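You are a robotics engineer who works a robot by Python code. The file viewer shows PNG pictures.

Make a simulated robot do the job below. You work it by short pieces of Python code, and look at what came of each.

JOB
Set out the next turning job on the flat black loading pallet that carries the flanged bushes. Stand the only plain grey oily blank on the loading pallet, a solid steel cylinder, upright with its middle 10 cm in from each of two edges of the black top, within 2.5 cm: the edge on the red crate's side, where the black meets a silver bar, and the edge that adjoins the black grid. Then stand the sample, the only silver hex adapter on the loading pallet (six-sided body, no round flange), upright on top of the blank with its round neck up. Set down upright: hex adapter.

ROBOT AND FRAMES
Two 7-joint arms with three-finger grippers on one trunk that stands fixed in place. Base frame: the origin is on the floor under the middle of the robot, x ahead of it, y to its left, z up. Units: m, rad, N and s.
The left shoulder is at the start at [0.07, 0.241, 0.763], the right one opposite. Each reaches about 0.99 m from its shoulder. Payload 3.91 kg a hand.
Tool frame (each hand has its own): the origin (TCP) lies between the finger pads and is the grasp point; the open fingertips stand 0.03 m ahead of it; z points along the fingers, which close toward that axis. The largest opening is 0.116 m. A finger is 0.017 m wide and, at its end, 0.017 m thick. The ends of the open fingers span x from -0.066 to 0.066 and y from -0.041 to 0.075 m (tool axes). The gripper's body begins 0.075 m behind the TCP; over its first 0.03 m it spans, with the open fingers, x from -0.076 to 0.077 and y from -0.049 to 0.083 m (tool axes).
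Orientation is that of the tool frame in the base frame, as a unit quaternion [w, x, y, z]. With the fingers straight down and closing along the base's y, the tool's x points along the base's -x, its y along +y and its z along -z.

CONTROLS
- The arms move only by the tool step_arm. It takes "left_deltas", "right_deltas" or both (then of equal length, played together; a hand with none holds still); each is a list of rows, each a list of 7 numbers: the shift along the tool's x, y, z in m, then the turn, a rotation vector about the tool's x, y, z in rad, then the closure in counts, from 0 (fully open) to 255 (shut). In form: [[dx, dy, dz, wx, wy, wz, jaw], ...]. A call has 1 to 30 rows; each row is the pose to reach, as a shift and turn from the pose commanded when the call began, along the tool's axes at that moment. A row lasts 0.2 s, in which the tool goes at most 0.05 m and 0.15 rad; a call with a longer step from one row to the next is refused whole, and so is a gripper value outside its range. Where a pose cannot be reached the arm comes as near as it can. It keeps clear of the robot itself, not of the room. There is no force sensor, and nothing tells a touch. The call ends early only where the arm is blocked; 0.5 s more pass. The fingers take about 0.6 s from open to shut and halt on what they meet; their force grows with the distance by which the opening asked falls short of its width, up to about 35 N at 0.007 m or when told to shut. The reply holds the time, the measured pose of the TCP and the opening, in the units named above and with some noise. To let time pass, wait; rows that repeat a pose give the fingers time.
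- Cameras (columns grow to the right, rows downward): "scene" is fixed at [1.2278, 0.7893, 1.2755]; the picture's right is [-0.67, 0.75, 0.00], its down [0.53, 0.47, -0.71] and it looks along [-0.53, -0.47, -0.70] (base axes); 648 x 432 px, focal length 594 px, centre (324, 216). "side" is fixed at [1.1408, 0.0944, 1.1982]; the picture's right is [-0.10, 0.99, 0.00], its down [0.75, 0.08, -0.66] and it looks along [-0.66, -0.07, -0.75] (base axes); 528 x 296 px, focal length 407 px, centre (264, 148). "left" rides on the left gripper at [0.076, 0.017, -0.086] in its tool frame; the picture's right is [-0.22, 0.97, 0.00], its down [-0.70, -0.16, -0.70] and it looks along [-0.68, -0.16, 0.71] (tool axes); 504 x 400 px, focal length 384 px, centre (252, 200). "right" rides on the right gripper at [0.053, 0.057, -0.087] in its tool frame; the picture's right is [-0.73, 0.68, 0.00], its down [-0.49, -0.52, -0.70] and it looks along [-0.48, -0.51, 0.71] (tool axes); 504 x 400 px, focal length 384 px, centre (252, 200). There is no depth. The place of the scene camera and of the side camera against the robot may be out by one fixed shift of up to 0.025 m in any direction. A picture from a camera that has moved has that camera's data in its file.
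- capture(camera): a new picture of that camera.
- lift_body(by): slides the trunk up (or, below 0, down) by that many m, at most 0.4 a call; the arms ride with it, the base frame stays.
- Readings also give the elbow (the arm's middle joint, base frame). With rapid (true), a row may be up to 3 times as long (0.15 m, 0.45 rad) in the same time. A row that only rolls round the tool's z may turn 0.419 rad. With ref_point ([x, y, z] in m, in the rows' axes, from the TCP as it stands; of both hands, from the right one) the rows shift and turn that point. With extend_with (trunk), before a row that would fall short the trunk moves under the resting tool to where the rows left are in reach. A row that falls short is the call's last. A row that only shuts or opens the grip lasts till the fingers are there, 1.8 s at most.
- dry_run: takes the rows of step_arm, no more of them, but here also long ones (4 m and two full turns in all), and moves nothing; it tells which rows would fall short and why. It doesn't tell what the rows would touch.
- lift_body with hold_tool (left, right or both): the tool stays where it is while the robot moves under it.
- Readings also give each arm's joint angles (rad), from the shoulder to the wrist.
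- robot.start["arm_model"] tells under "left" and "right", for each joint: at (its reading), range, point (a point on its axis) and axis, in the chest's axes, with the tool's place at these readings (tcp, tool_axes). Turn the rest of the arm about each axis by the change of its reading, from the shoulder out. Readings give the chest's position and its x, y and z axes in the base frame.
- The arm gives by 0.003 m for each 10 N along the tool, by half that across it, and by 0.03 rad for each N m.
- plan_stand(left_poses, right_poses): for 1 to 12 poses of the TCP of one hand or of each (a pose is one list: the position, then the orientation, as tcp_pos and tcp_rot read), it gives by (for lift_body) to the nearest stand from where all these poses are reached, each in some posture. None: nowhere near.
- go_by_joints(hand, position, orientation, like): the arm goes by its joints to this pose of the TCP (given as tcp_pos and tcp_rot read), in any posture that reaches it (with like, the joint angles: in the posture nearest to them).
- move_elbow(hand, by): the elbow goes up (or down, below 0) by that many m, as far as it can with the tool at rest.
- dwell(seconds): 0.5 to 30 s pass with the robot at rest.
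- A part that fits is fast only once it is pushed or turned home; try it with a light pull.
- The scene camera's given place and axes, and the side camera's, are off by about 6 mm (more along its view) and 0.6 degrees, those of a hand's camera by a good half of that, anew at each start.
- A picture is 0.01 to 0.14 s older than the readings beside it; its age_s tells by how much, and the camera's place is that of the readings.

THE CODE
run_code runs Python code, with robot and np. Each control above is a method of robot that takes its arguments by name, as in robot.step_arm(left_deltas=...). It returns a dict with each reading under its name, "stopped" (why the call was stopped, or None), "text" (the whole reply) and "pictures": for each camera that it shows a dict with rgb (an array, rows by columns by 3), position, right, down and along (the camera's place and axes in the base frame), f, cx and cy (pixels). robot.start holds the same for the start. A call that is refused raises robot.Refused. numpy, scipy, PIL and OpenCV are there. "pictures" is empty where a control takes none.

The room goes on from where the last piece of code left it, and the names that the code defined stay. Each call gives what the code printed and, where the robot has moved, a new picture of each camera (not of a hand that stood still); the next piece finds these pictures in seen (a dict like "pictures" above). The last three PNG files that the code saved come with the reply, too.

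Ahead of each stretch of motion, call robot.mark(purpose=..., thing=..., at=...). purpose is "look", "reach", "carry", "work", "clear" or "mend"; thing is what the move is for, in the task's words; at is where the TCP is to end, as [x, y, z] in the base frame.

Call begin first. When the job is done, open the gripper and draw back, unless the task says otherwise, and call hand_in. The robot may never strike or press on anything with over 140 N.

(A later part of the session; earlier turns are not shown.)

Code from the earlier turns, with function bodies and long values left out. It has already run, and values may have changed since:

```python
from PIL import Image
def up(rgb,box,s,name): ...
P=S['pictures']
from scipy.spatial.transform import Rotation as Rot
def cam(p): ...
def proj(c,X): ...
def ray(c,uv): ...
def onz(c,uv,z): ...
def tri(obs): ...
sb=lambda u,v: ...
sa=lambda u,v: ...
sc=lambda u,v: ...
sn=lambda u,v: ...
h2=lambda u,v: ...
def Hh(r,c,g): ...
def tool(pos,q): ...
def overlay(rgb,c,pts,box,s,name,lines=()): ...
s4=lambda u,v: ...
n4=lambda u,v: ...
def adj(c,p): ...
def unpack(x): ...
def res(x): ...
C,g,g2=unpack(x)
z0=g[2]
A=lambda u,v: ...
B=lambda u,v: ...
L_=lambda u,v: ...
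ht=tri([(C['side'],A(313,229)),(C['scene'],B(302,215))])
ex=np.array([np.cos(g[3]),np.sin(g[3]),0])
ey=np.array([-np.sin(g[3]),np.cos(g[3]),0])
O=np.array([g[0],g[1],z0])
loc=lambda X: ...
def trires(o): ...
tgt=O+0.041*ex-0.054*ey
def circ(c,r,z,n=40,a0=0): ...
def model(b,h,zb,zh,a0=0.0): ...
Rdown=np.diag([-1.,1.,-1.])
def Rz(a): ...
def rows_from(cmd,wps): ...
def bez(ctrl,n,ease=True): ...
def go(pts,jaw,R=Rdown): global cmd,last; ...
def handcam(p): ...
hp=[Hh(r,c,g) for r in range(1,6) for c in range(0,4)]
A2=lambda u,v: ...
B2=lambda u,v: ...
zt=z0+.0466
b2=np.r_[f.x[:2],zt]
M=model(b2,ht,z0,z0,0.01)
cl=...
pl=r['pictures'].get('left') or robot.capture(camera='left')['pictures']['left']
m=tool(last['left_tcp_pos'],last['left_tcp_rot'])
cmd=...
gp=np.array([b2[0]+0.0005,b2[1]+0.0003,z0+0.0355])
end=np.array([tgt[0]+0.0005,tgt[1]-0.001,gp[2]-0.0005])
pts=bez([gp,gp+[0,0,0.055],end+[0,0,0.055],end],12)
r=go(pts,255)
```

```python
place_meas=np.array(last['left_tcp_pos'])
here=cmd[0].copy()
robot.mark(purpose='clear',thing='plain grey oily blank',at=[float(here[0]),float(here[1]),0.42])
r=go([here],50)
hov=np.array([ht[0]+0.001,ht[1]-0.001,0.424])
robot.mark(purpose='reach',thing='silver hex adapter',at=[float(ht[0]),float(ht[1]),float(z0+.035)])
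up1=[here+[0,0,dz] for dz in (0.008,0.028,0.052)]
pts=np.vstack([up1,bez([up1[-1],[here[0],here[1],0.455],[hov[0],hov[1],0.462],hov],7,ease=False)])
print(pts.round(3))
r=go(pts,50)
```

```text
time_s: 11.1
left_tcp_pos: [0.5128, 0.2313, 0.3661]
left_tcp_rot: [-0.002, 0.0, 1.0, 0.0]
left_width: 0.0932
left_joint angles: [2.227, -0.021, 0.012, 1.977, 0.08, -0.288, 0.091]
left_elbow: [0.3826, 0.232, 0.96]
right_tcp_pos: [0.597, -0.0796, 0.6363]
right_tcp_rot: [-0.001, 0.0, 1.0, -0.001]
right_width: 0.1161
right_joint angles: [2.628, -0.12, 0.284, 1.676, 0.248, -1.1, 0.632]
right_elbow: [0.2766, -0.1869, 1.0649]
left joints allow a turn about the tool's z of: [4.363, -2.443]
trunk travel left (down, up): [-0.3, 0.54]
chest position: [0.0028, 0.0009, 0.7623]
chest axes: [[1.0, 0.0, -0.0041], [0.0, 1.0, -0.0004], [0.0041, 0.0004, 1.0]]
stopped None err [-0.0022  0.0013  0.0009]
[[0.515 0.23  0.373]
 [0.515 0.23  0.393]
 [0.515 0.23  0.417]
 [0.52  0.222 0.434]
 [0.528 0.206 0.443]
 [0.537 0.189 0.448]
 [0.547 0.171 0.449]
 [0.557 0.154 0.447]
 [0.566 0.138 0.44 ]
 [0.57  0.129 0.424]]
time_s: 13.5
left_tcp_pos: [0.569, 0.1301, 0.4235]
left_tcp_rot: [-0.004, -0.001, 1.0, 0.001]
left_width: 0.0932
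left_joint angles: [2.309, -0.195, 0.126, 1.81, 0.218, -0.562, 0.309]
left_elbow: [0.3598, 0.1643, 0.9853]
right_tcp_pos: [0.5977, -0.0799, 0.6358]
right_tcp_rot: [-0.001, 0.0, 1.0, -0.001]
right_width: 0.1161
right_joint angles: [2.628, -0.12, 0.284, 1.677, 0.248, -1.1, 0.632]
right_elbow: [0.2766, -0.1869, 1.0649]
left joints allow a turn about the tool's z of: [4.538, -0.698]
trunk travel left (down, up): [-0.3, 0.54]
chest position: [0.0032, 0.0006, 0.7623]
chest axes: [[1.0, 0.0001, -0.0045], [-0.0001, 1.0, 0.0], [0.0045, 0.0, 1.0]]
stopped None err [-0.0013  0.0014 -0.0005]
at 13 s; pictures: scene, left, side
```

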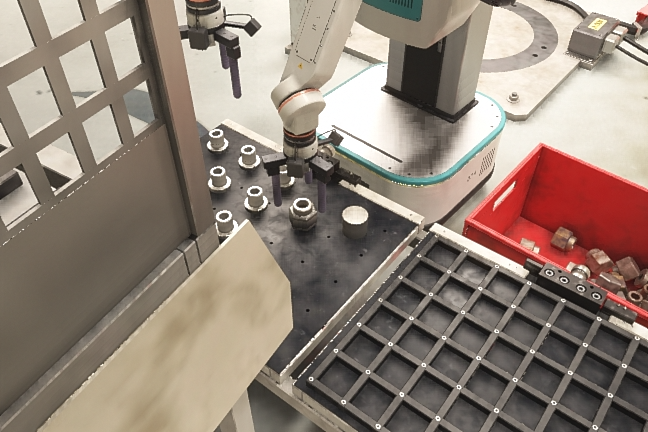

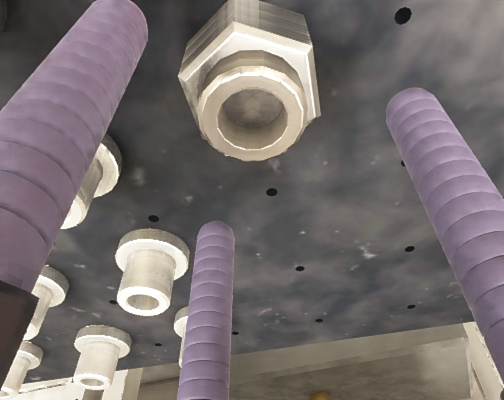

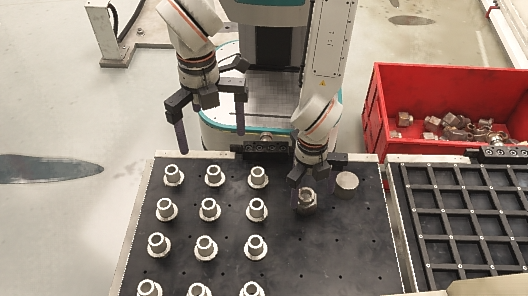

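```python
b3=np.array([0.5122,0.2305,zt])
M=model(b3,ht,z0,z0,0.01)
cl=handcam(seen['left'])
overlay(seen['side']['rgb'],C['side'],[],(285,150,395,225),10,'a.png',M)
overlay(seen['scene']['rgb'],C['scene'],[],(280,185,390,255),10,'b.png',M)
overlay(seen['left']['rgb'],cl,[h for h in hp if (h-cl['pos'])@cl['R'][2]>0.02],(130,0,420,230),4,'c.png',M[2:])
```

```text
at 13 s; pictures: a.png, b.png, c.png
```

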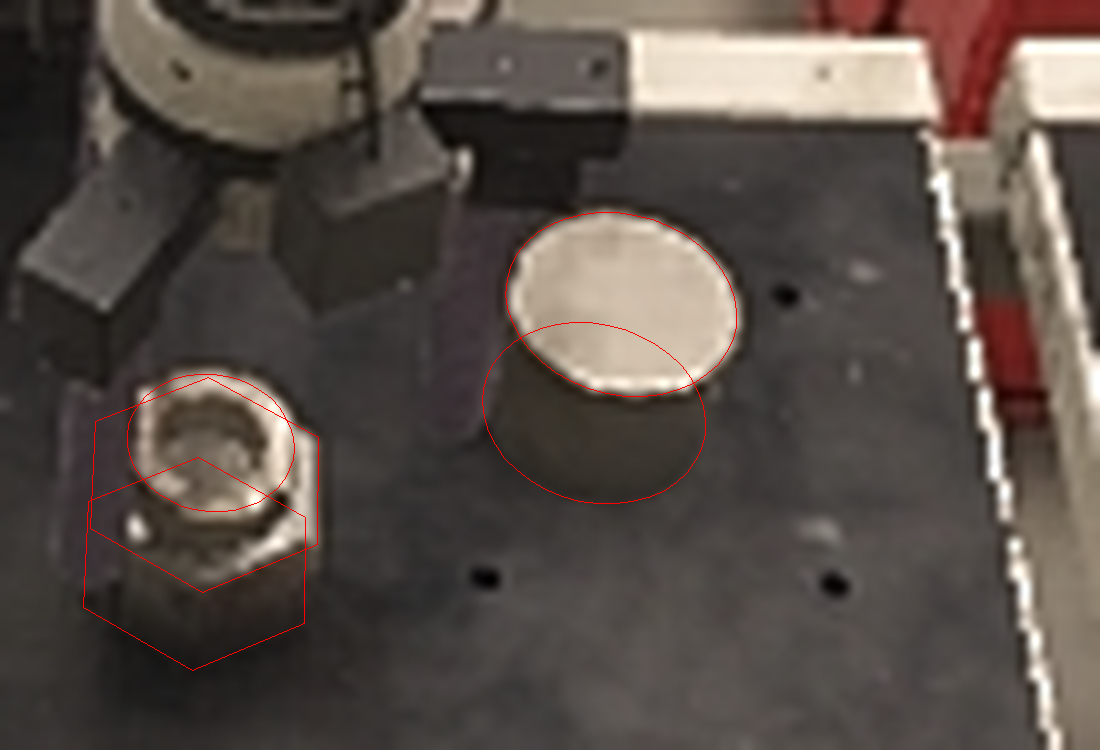

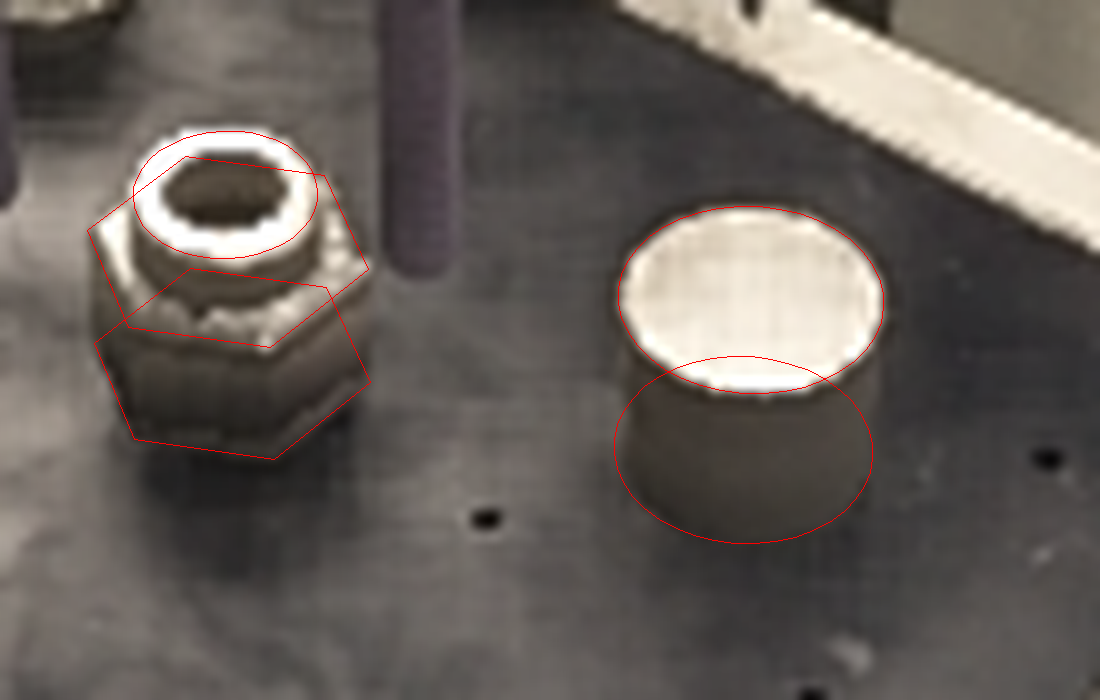

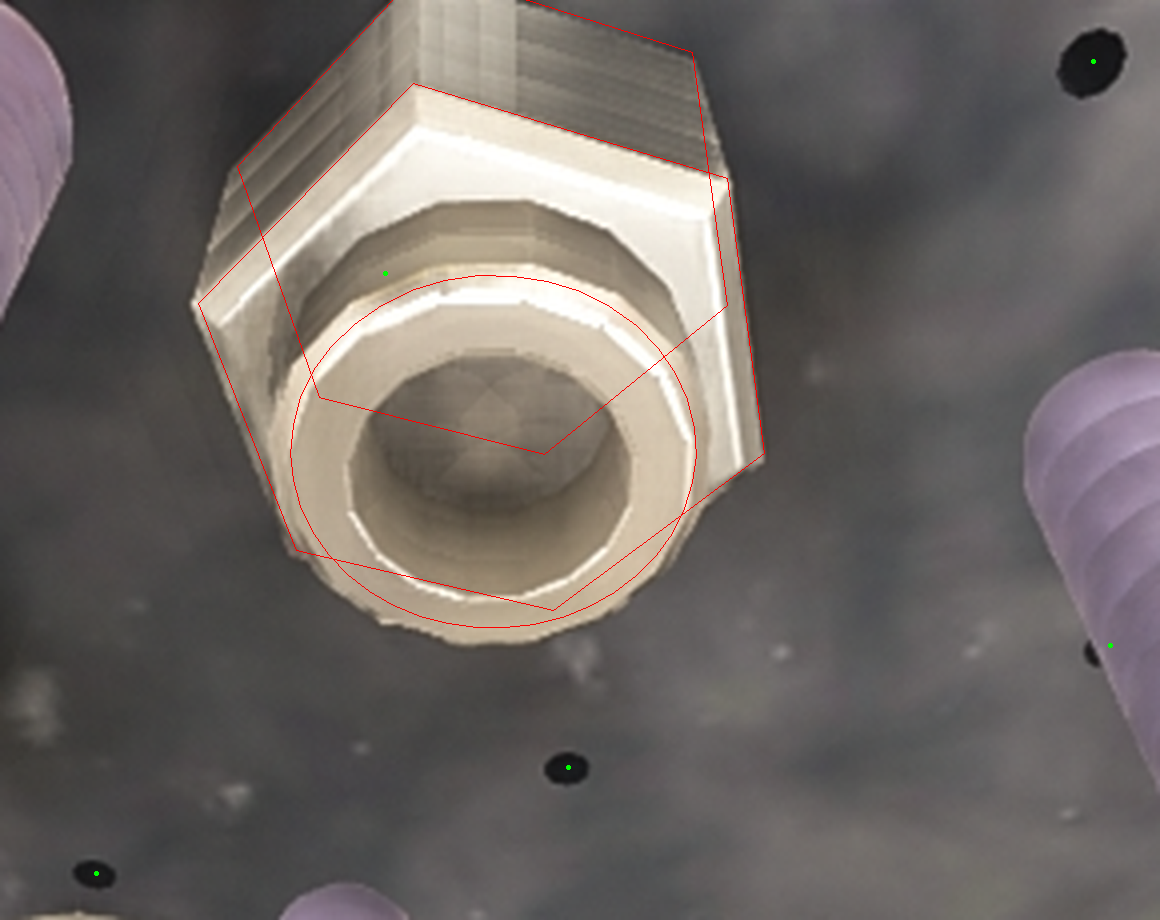

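```python
gp2=np.array([ht[0]+0.0015,ht[1]-0.0012,z0+0.0355])
r=go(bez([cmd[0],gp2],5),50)
if r['stopped'] is None and np.linalg.norm(np.array(r['left_tcp_pos'])-gp2)<0.005:
    r=go([gp2],255)
```

```text
time_s: 14.8
left_tcp_pos: [0.5704, 0.129, 0.3659]
left_tcp_rot: [-0.003, -0.001, 1.0, 0.001]
left_width: 0.0932
left_joint angles: [2.168, -0.209, 0.103, 1.747, 0.194, -0.471, 0.283]
left_elbow: [0.3857, 0.1615, 0.9386]
right_tcp_pos: [0.5975, -0.0799, 0.6361]
right_tcp_rot: [-0.001, 0.0, 1.0, -0.001]
right_width: 0.1161
right_joint angles: [2.628, -0.12, 0.284, 1.677, 0.248, -1.1, 0.632]
right_elbow: [0.2766, -0.1869, 1.0649]
left joints allow a turn about the tool's z of: [4.363, -0.873]
trunk travel left (down, up): [-0.3, 0.54]
chest position: [0.003, 0.0006, 0.7623]
chest axes: [[1.0, 0.0, -0.0044], [0.0, 1.0, 0.0], [0.0044, 0.0, 1.0]]
stopped None err [-0.0004  0.0005  0.0002]
time_s: 16.0
left_tcp_pos: [0.5703, 0.1291, 0.3661]
left_tcp_rot: [0.001, -0.001, 1.0, 0.002]
left_width: 0.0548
left_joint angles: [2.169, -0.213, 0.103, 1.751, 0.194, -0.464, 0.284]
left_elbow: [0.3889, 0.158, 0.9401]
right_tcp_pos: [0.5975, -0.08, 0.6361]
right_tcp_rot: [-0.001, 0.0, 1.0, -0.001]
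right_width: 0.1161
right_joint angles: [2.628, -0.119, 0.284, 1.677, 0.248, -1.1, 0.632]
right_elbow: [0.2766, -0.1869, 1.0649]
left joints allow a turn about the tool's z of: [4.363, -0.873]
trunk travel left (down, up): [-0.3, 0.54]
chest position: [0.003, 0.0007, 0.7623]
chest axes: [[1.0, 0.0, -0.0043], [0.0, 1.0, -0.0001], [0.0043, 0.0001, 1.0]]
stopped None err [-0.0005  0.0006  0.0004]
at 16 s; pictures: scene, left, side
```

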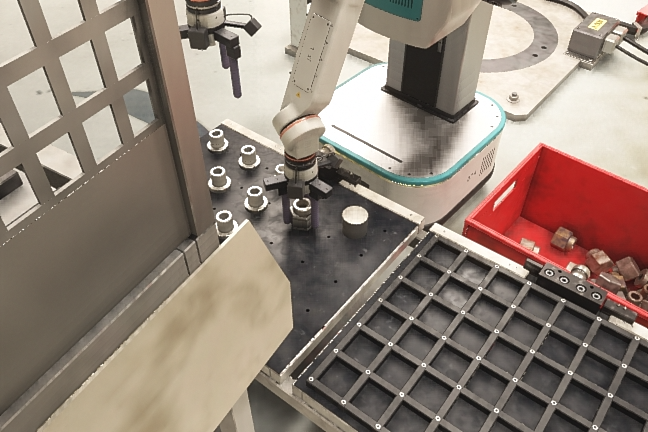

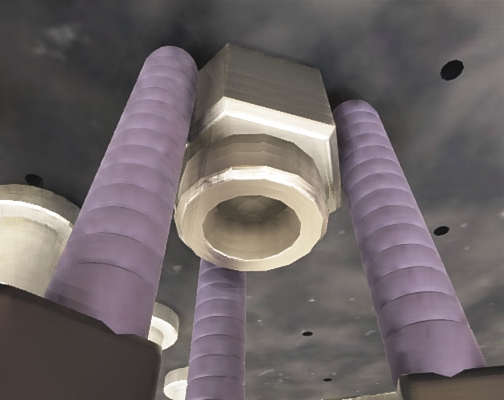

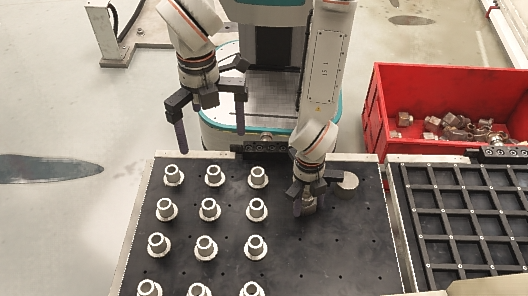

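```python
grip2=np.array(last['left_tcp_pos']);pl_grip2=seen['left']
e2=np.array([0.5150,0.2300,0.423])
robot.mark(purpose='carry',thing='silver hex adapter',at=[0.5125,0.2306,float(grip2[2]+0.0466)])
pts=bez([gp2,gp2+[0,0,0.09],[gp2[0],gp2[1],0.465],[e2[0],e2[1],0.475],[e2[0],e2[1],0.46],e2],13)
for p in pts: print(p.round(3),round(np.linalg.norm(p[:2]-b3[:2]),3),round(p[2]-0.0359-zt,3))
r=go(pts,255)
```

```text
[0.571 0.129 0.372] 0.118 -0.04
[0.571 0.129 0.384] 0.118 -0.029
[0.571 0.129 0.399] 0.117 -0.013
[0.569 0.131 0.418] 0.115 0.005
[0.566 0.138 0.437] 0.107 0.024
[0.558 0.152 0.451] 0.091 0.039
[0.548 0.17  0.46 ] 0.07 0.047
[0.538 0.189 0.462] 0.049 0.05
[0.528 0.207 0.461] 0.028 0.048
[0.52  0.222 0.454] 0.012 0.041
[0.516 0.229 0.441] 0.004 0.028
[0.515 0.23  0.43 ] 0.003 0.017
[0.515 0.23  0.423] 0.003 0.01
time_s: 19.0
left_tcp_pos: [0.5123, 0.2315, 0.4245]
left_tcp_rot: [-0.002, 0.0, 1.0, 0.0]
left_width: 0.0548
left_joint angles: [2.381, -0.019, 0.016, 2.04, 0.098, -0.393, 0.127]
left_elbow: [0.3492, 0.2348, 1.0089]
right_tcp_pos: [0.5977, -0.0794, 0.636]
right_tcp_rot: [-0.001, 0.0, 1.0, -0.001]
right_width: 0.1161
right_joint angles: [2.628, -0.12, 0.284, 1.677, 0.248, -1.1, 0.634]
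right_elbow: [0.2766, -0.1869, 1.0649]
left joints allow a turn about the tool's z of: [4.363, -1.92]
trunk travel left (down, up): [-0.3, 0.54]
chest position: [0.0033, 0.0012, 0.7623]
chest axes: [[1.0, 0.0, -0.0047], [0.0, 1.0, -0.0008], [0.0047, 0.0008, 1.0]]
stopped None err [-0.0027  0.0015  0.0015]
at 19 s; pictures: scene, left, side
```

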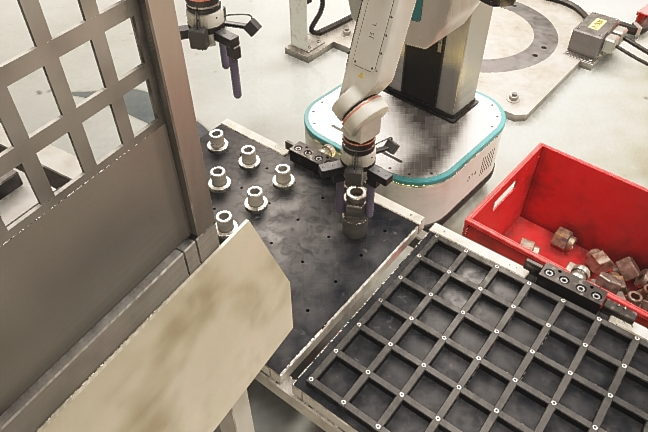

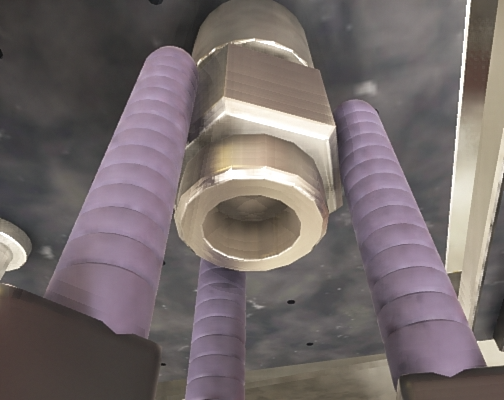

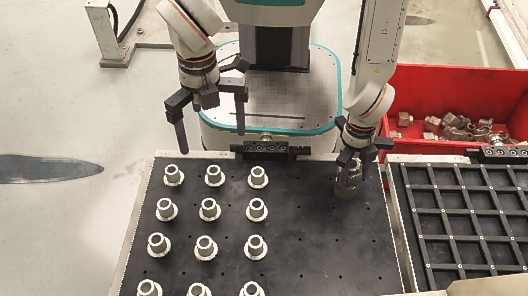

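```python
hm=np.array(last['left_tcp_pos'])
h_now=ht+(hm-grip2)
M=model(b3,h_now,z0,z0+hm[2]-grip2[2],0.01)
cl=handcam(seen['left'])
overlay(seen['scene']['rgb'],C['scene'],[],(325,170,390,250),12,'b.png',M)
overlay(seen['left']['rgb'],cl,[h for h in hp if (h-cl['pos'])@cl['R'][2]>0.02],(130,0,400,310),3,'c.png',M)
print(h_now)
```

```text
[0.51133863 0.23211721 0.44260813]
at 19 s; pictures: b.png, c.png
```

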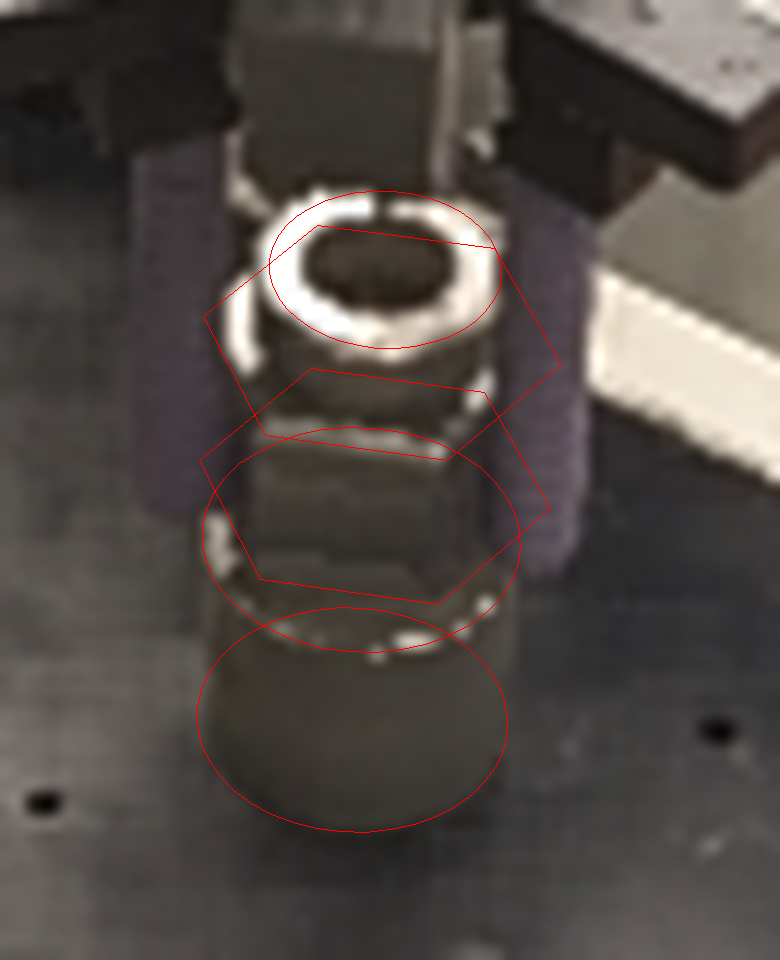

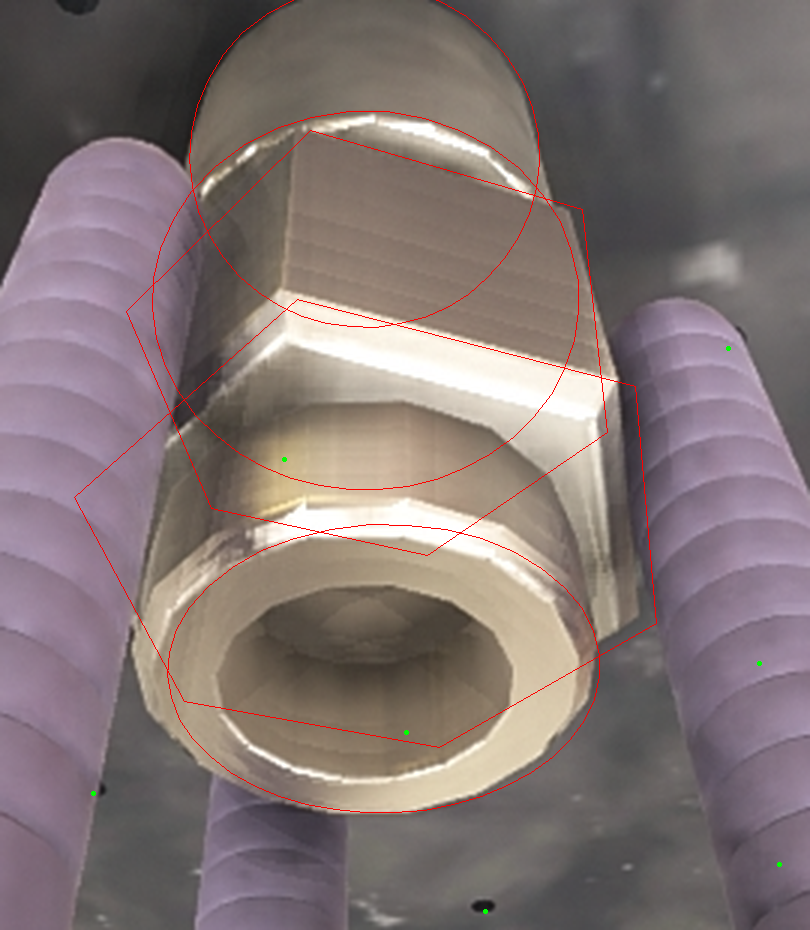

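```python
e3=np.array([e2[0]+0.0003,e2[1],0.4102])
r=go([e2+(e3-e2)*u for u in (0.45,0.8,1.0)],255)
```

```text
time_s: 19.8
left_tcp_pos: [0.5129, 0.232, 0.4143]
left_tcp_rot: [-0.001, 0.0, 1.0, 0.001]
left_width: 0.0548
left_joint angles: [2.353, -0.021, 0.016, 2.026, 0.094, -0.374, 0.122]
left_elbow: [0.3542, 0.2331, 1.0007]
right_tcp_pos: [0.5957, -0.0805, 0.6364]
right_tcp_rot: [-0.001, 0.0, 1.0, -0.001]
right_width: 0.1161
right_joint angles: [2.628, -0.12, 0.284, 1.677, 0.248, -1.1, 0.632]
right_elbow: [0.2766, -0.1869, 1.0649]
left joints allow a turn about the tool's z of: [4.363, -1.92]
trunk travel left (down, up): [-0.3, 0.54]
chest position: [0.0027, 0.001, 0.7625]
chest axes: [[1.0, 0.0001, -0.0039], [-0.0001, 1.0, -0.0004], [0.0039, 0.0004, 1.0]]
stopped None err [-0.0024  0.002   0.0041]
at 20 s; pictures: scene, left, side
```

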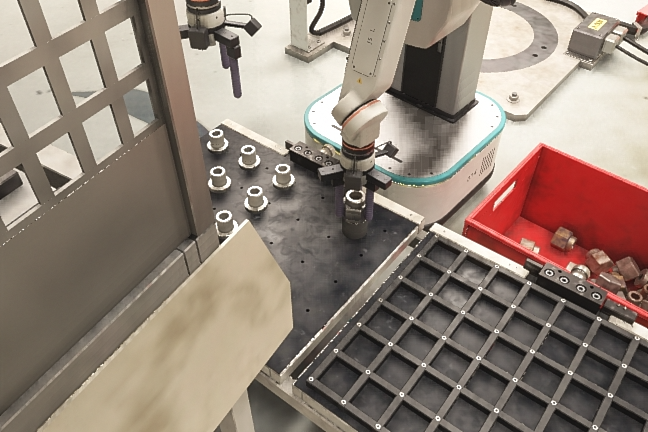

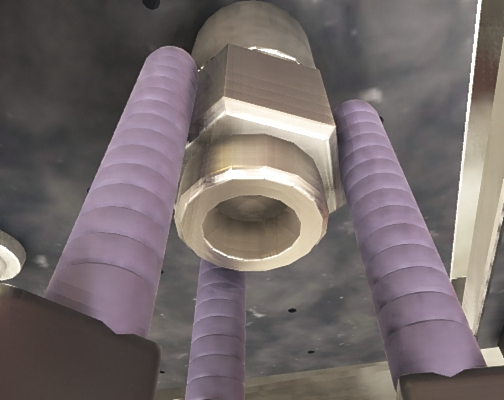

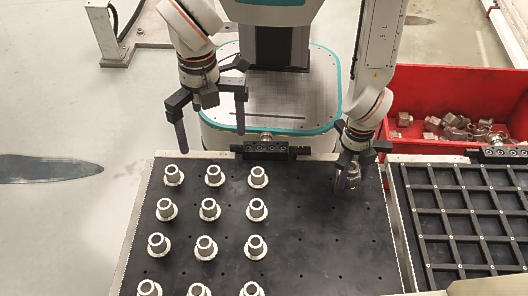

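```python
fin=np.array([0.52,0.33,0.60])
robot.mark(purpose='clear',thing='silver hex adapter',at=[float(v) for v in fin])
r=go([e3],0)
up1=[e3+[0,0,dz] for dz in (0.01,0.033,0.065)]
rest=bez([up1[-1],[e3[0],e3[1],0.55],fin],40,ease=False)
pts=np.vstack([up1,rest[[8,17,26,33,37,39]]])
print(np.linalg.norm(np.diff(np.vstack([e3,pts]),axis=0),axis=1).round(3))
r=go(pts,0)
```

```text
time_s: 21.0
left_tcp_pos: [0.514, 0.2316, 0.4114]
left_tcp_rot: [-0.002, -0.001, 1.0, 0.0]
left_width: 0.1161
left_joint angles: [2.344, -0.021, 0.016, 2.021, 0.094, -0.372, 0.122]
left_elbow: [0.3585, 0.231, 0.9958]
right_tcp_pos: [0.5959, -0.0805, 0.6359]
right_tcp_rot: [-0.001, 0.0, 1.0, -0.001]
right_width: 0.1161
right_joint angles: [2.628, -0.12, 0.284, 1.676, 0.248, -1.1, 0.632]
right_elbow: [0.2766, -0.1869, 1.0649]
left joints allow a turn about the tool's z of: [4.363, -1.92]
trunk travel left (down, up): [-0.3, 0.54]
chest position: [0.0028, 0.0009, 0.7623]
chest axes: [[1.0, 0.0, -0.0041], [0.0, 1.0, -0.0004], [0.0041, 0.0004, 1.0]]
stopped None err [-0.0013  0.0016  0.0012]
[0.01  0.023 0.032 0.038 0.038 0.038 0.03  0.017 0.008]
time_s: 23.3
left_tcp_pos: [0.5201, 0.3311, 0.6001]
left_tcp_rot: [-0.002, 0.0, 1.0, 0.0]
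left_width: 0.1161
left_joint angles: [2.775, 0.131, -0.15, 2.018, 0.126, -0.866, 0.117]
left_elbow: [0.2295, 0.2934, 1.0927]
right_tcp_pos: [0.596, -0.0803, 0.636]
right_tcp_rot: [-0.001, 0.0, 1.0, -0.001]
right_width: 0.1161
right_joint angles: [2.627, -0.12, 0.284, 1.676, 0.248, -1.101, 0.632]
right_elbow: [0.2766, -0.1869, 1.0649]
left joints allow a turn about the tool's z of: [4.189, -1.92]
trunk travel left (down, up): [-0.3, 0.54]
chest position: [0.0026, 0.0012, 0.7623]
chest axes: [[1.0, 0.0, -0.0038], [0.0, 1.0, -0.0008], [0.0038, 0.0008, 1.0]]
stopped None err [0.0001 0.0011 0.0001]
at 23 s; pictures: scene, left, side
```

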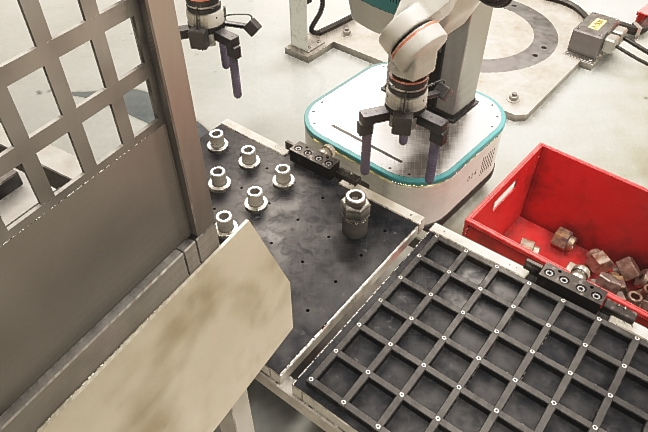

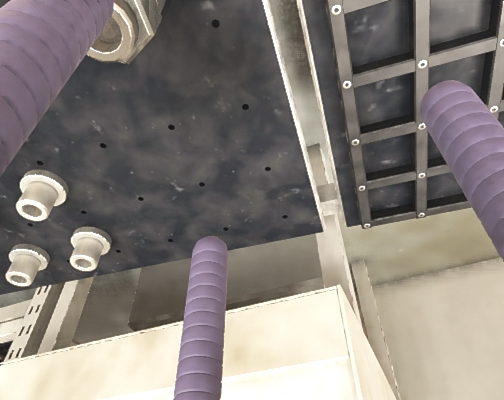

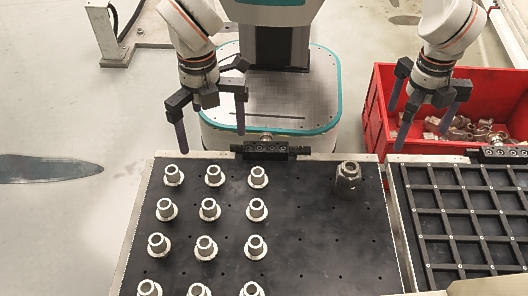

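```python
ps=robot.capture(camera='side')['pictures']['side'];pn=robot.capture(camera='scene')['pictures']['scene']
M=model(b3,b3,z0,z0+.047,0.01)
ed=[[O-0.060*ex-0.3*ey,O-0.060*ex+0.046*ey,O+0.3*ex+0.046*ey]]
overlay(ps['rgb'],C['side'],[],(305,145,400,215),11,'a.png',M+ed)
overlay(pn['rgb'],C['scene'],[],(320,175,435,265),9,'b.png',M+ed)
l=loc(b3);print('from bar edge',l[0]+0.060,'from grid edge',0.046-l[1])
d=[np.abs(a['rgb'].astype(int)-b['rgb'].astype(int)).max(2) for a,b in ((ps,P['side']),(pn,P['scene']))]
im=np.zeros((432+296,648),np.uint8);im[:296,:528]=np.clip(d[0]*2,0,255);im[296:]=np.clip(d[1]*2,0,255);Image.fromarray(im).save('c.png')
```

```text
from bar edge 0.0986 from grid edge 0.1003
at 23 s; pictures: a.png, b.png, c.png
```

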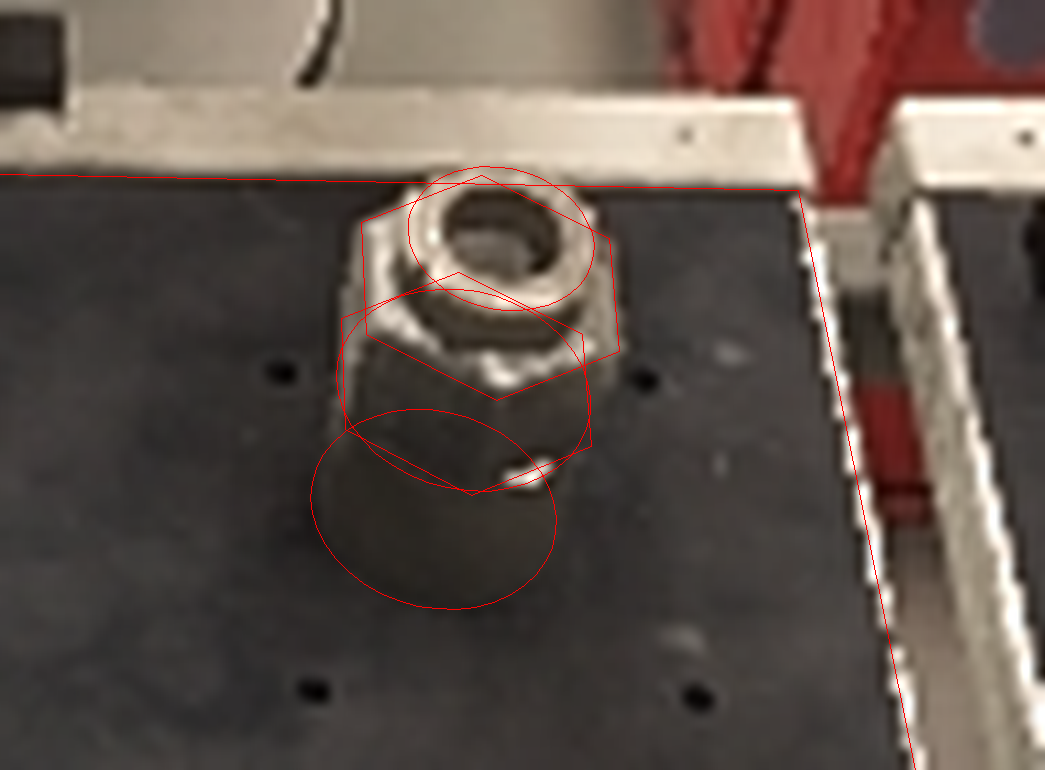

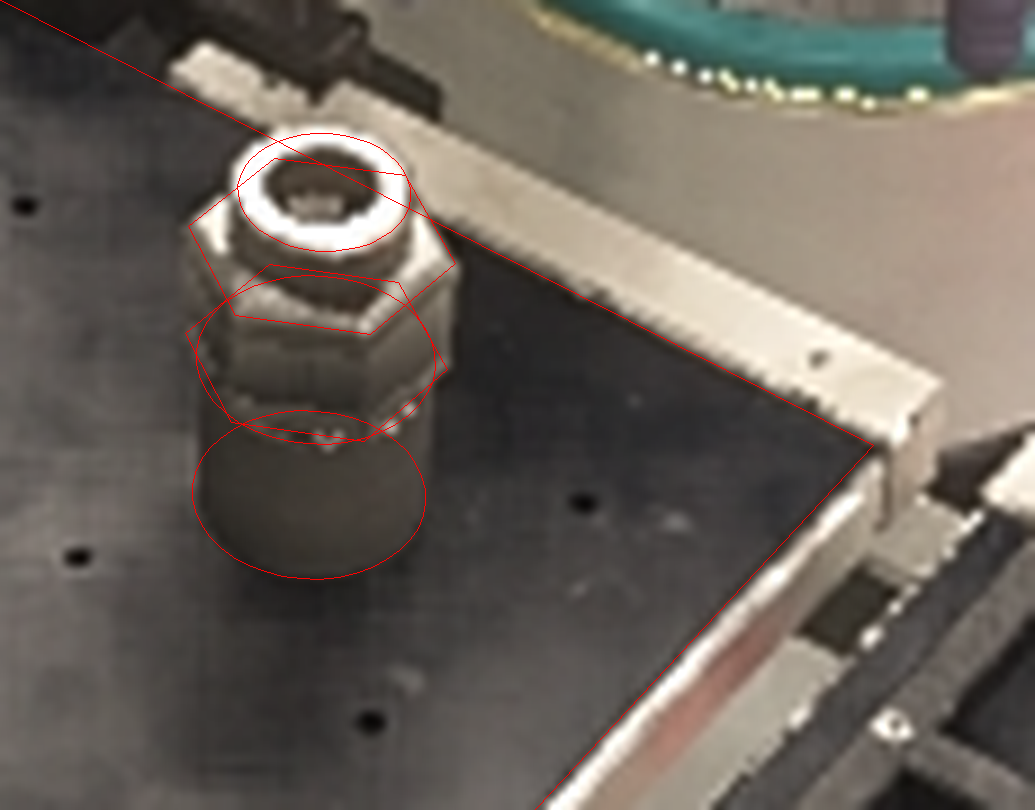

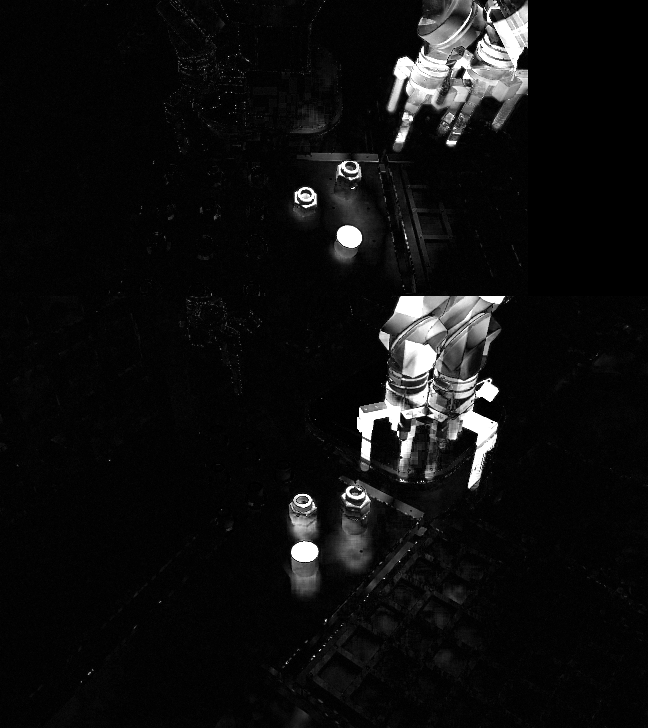

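Request:
hand_in()

```text
Handed in.
```

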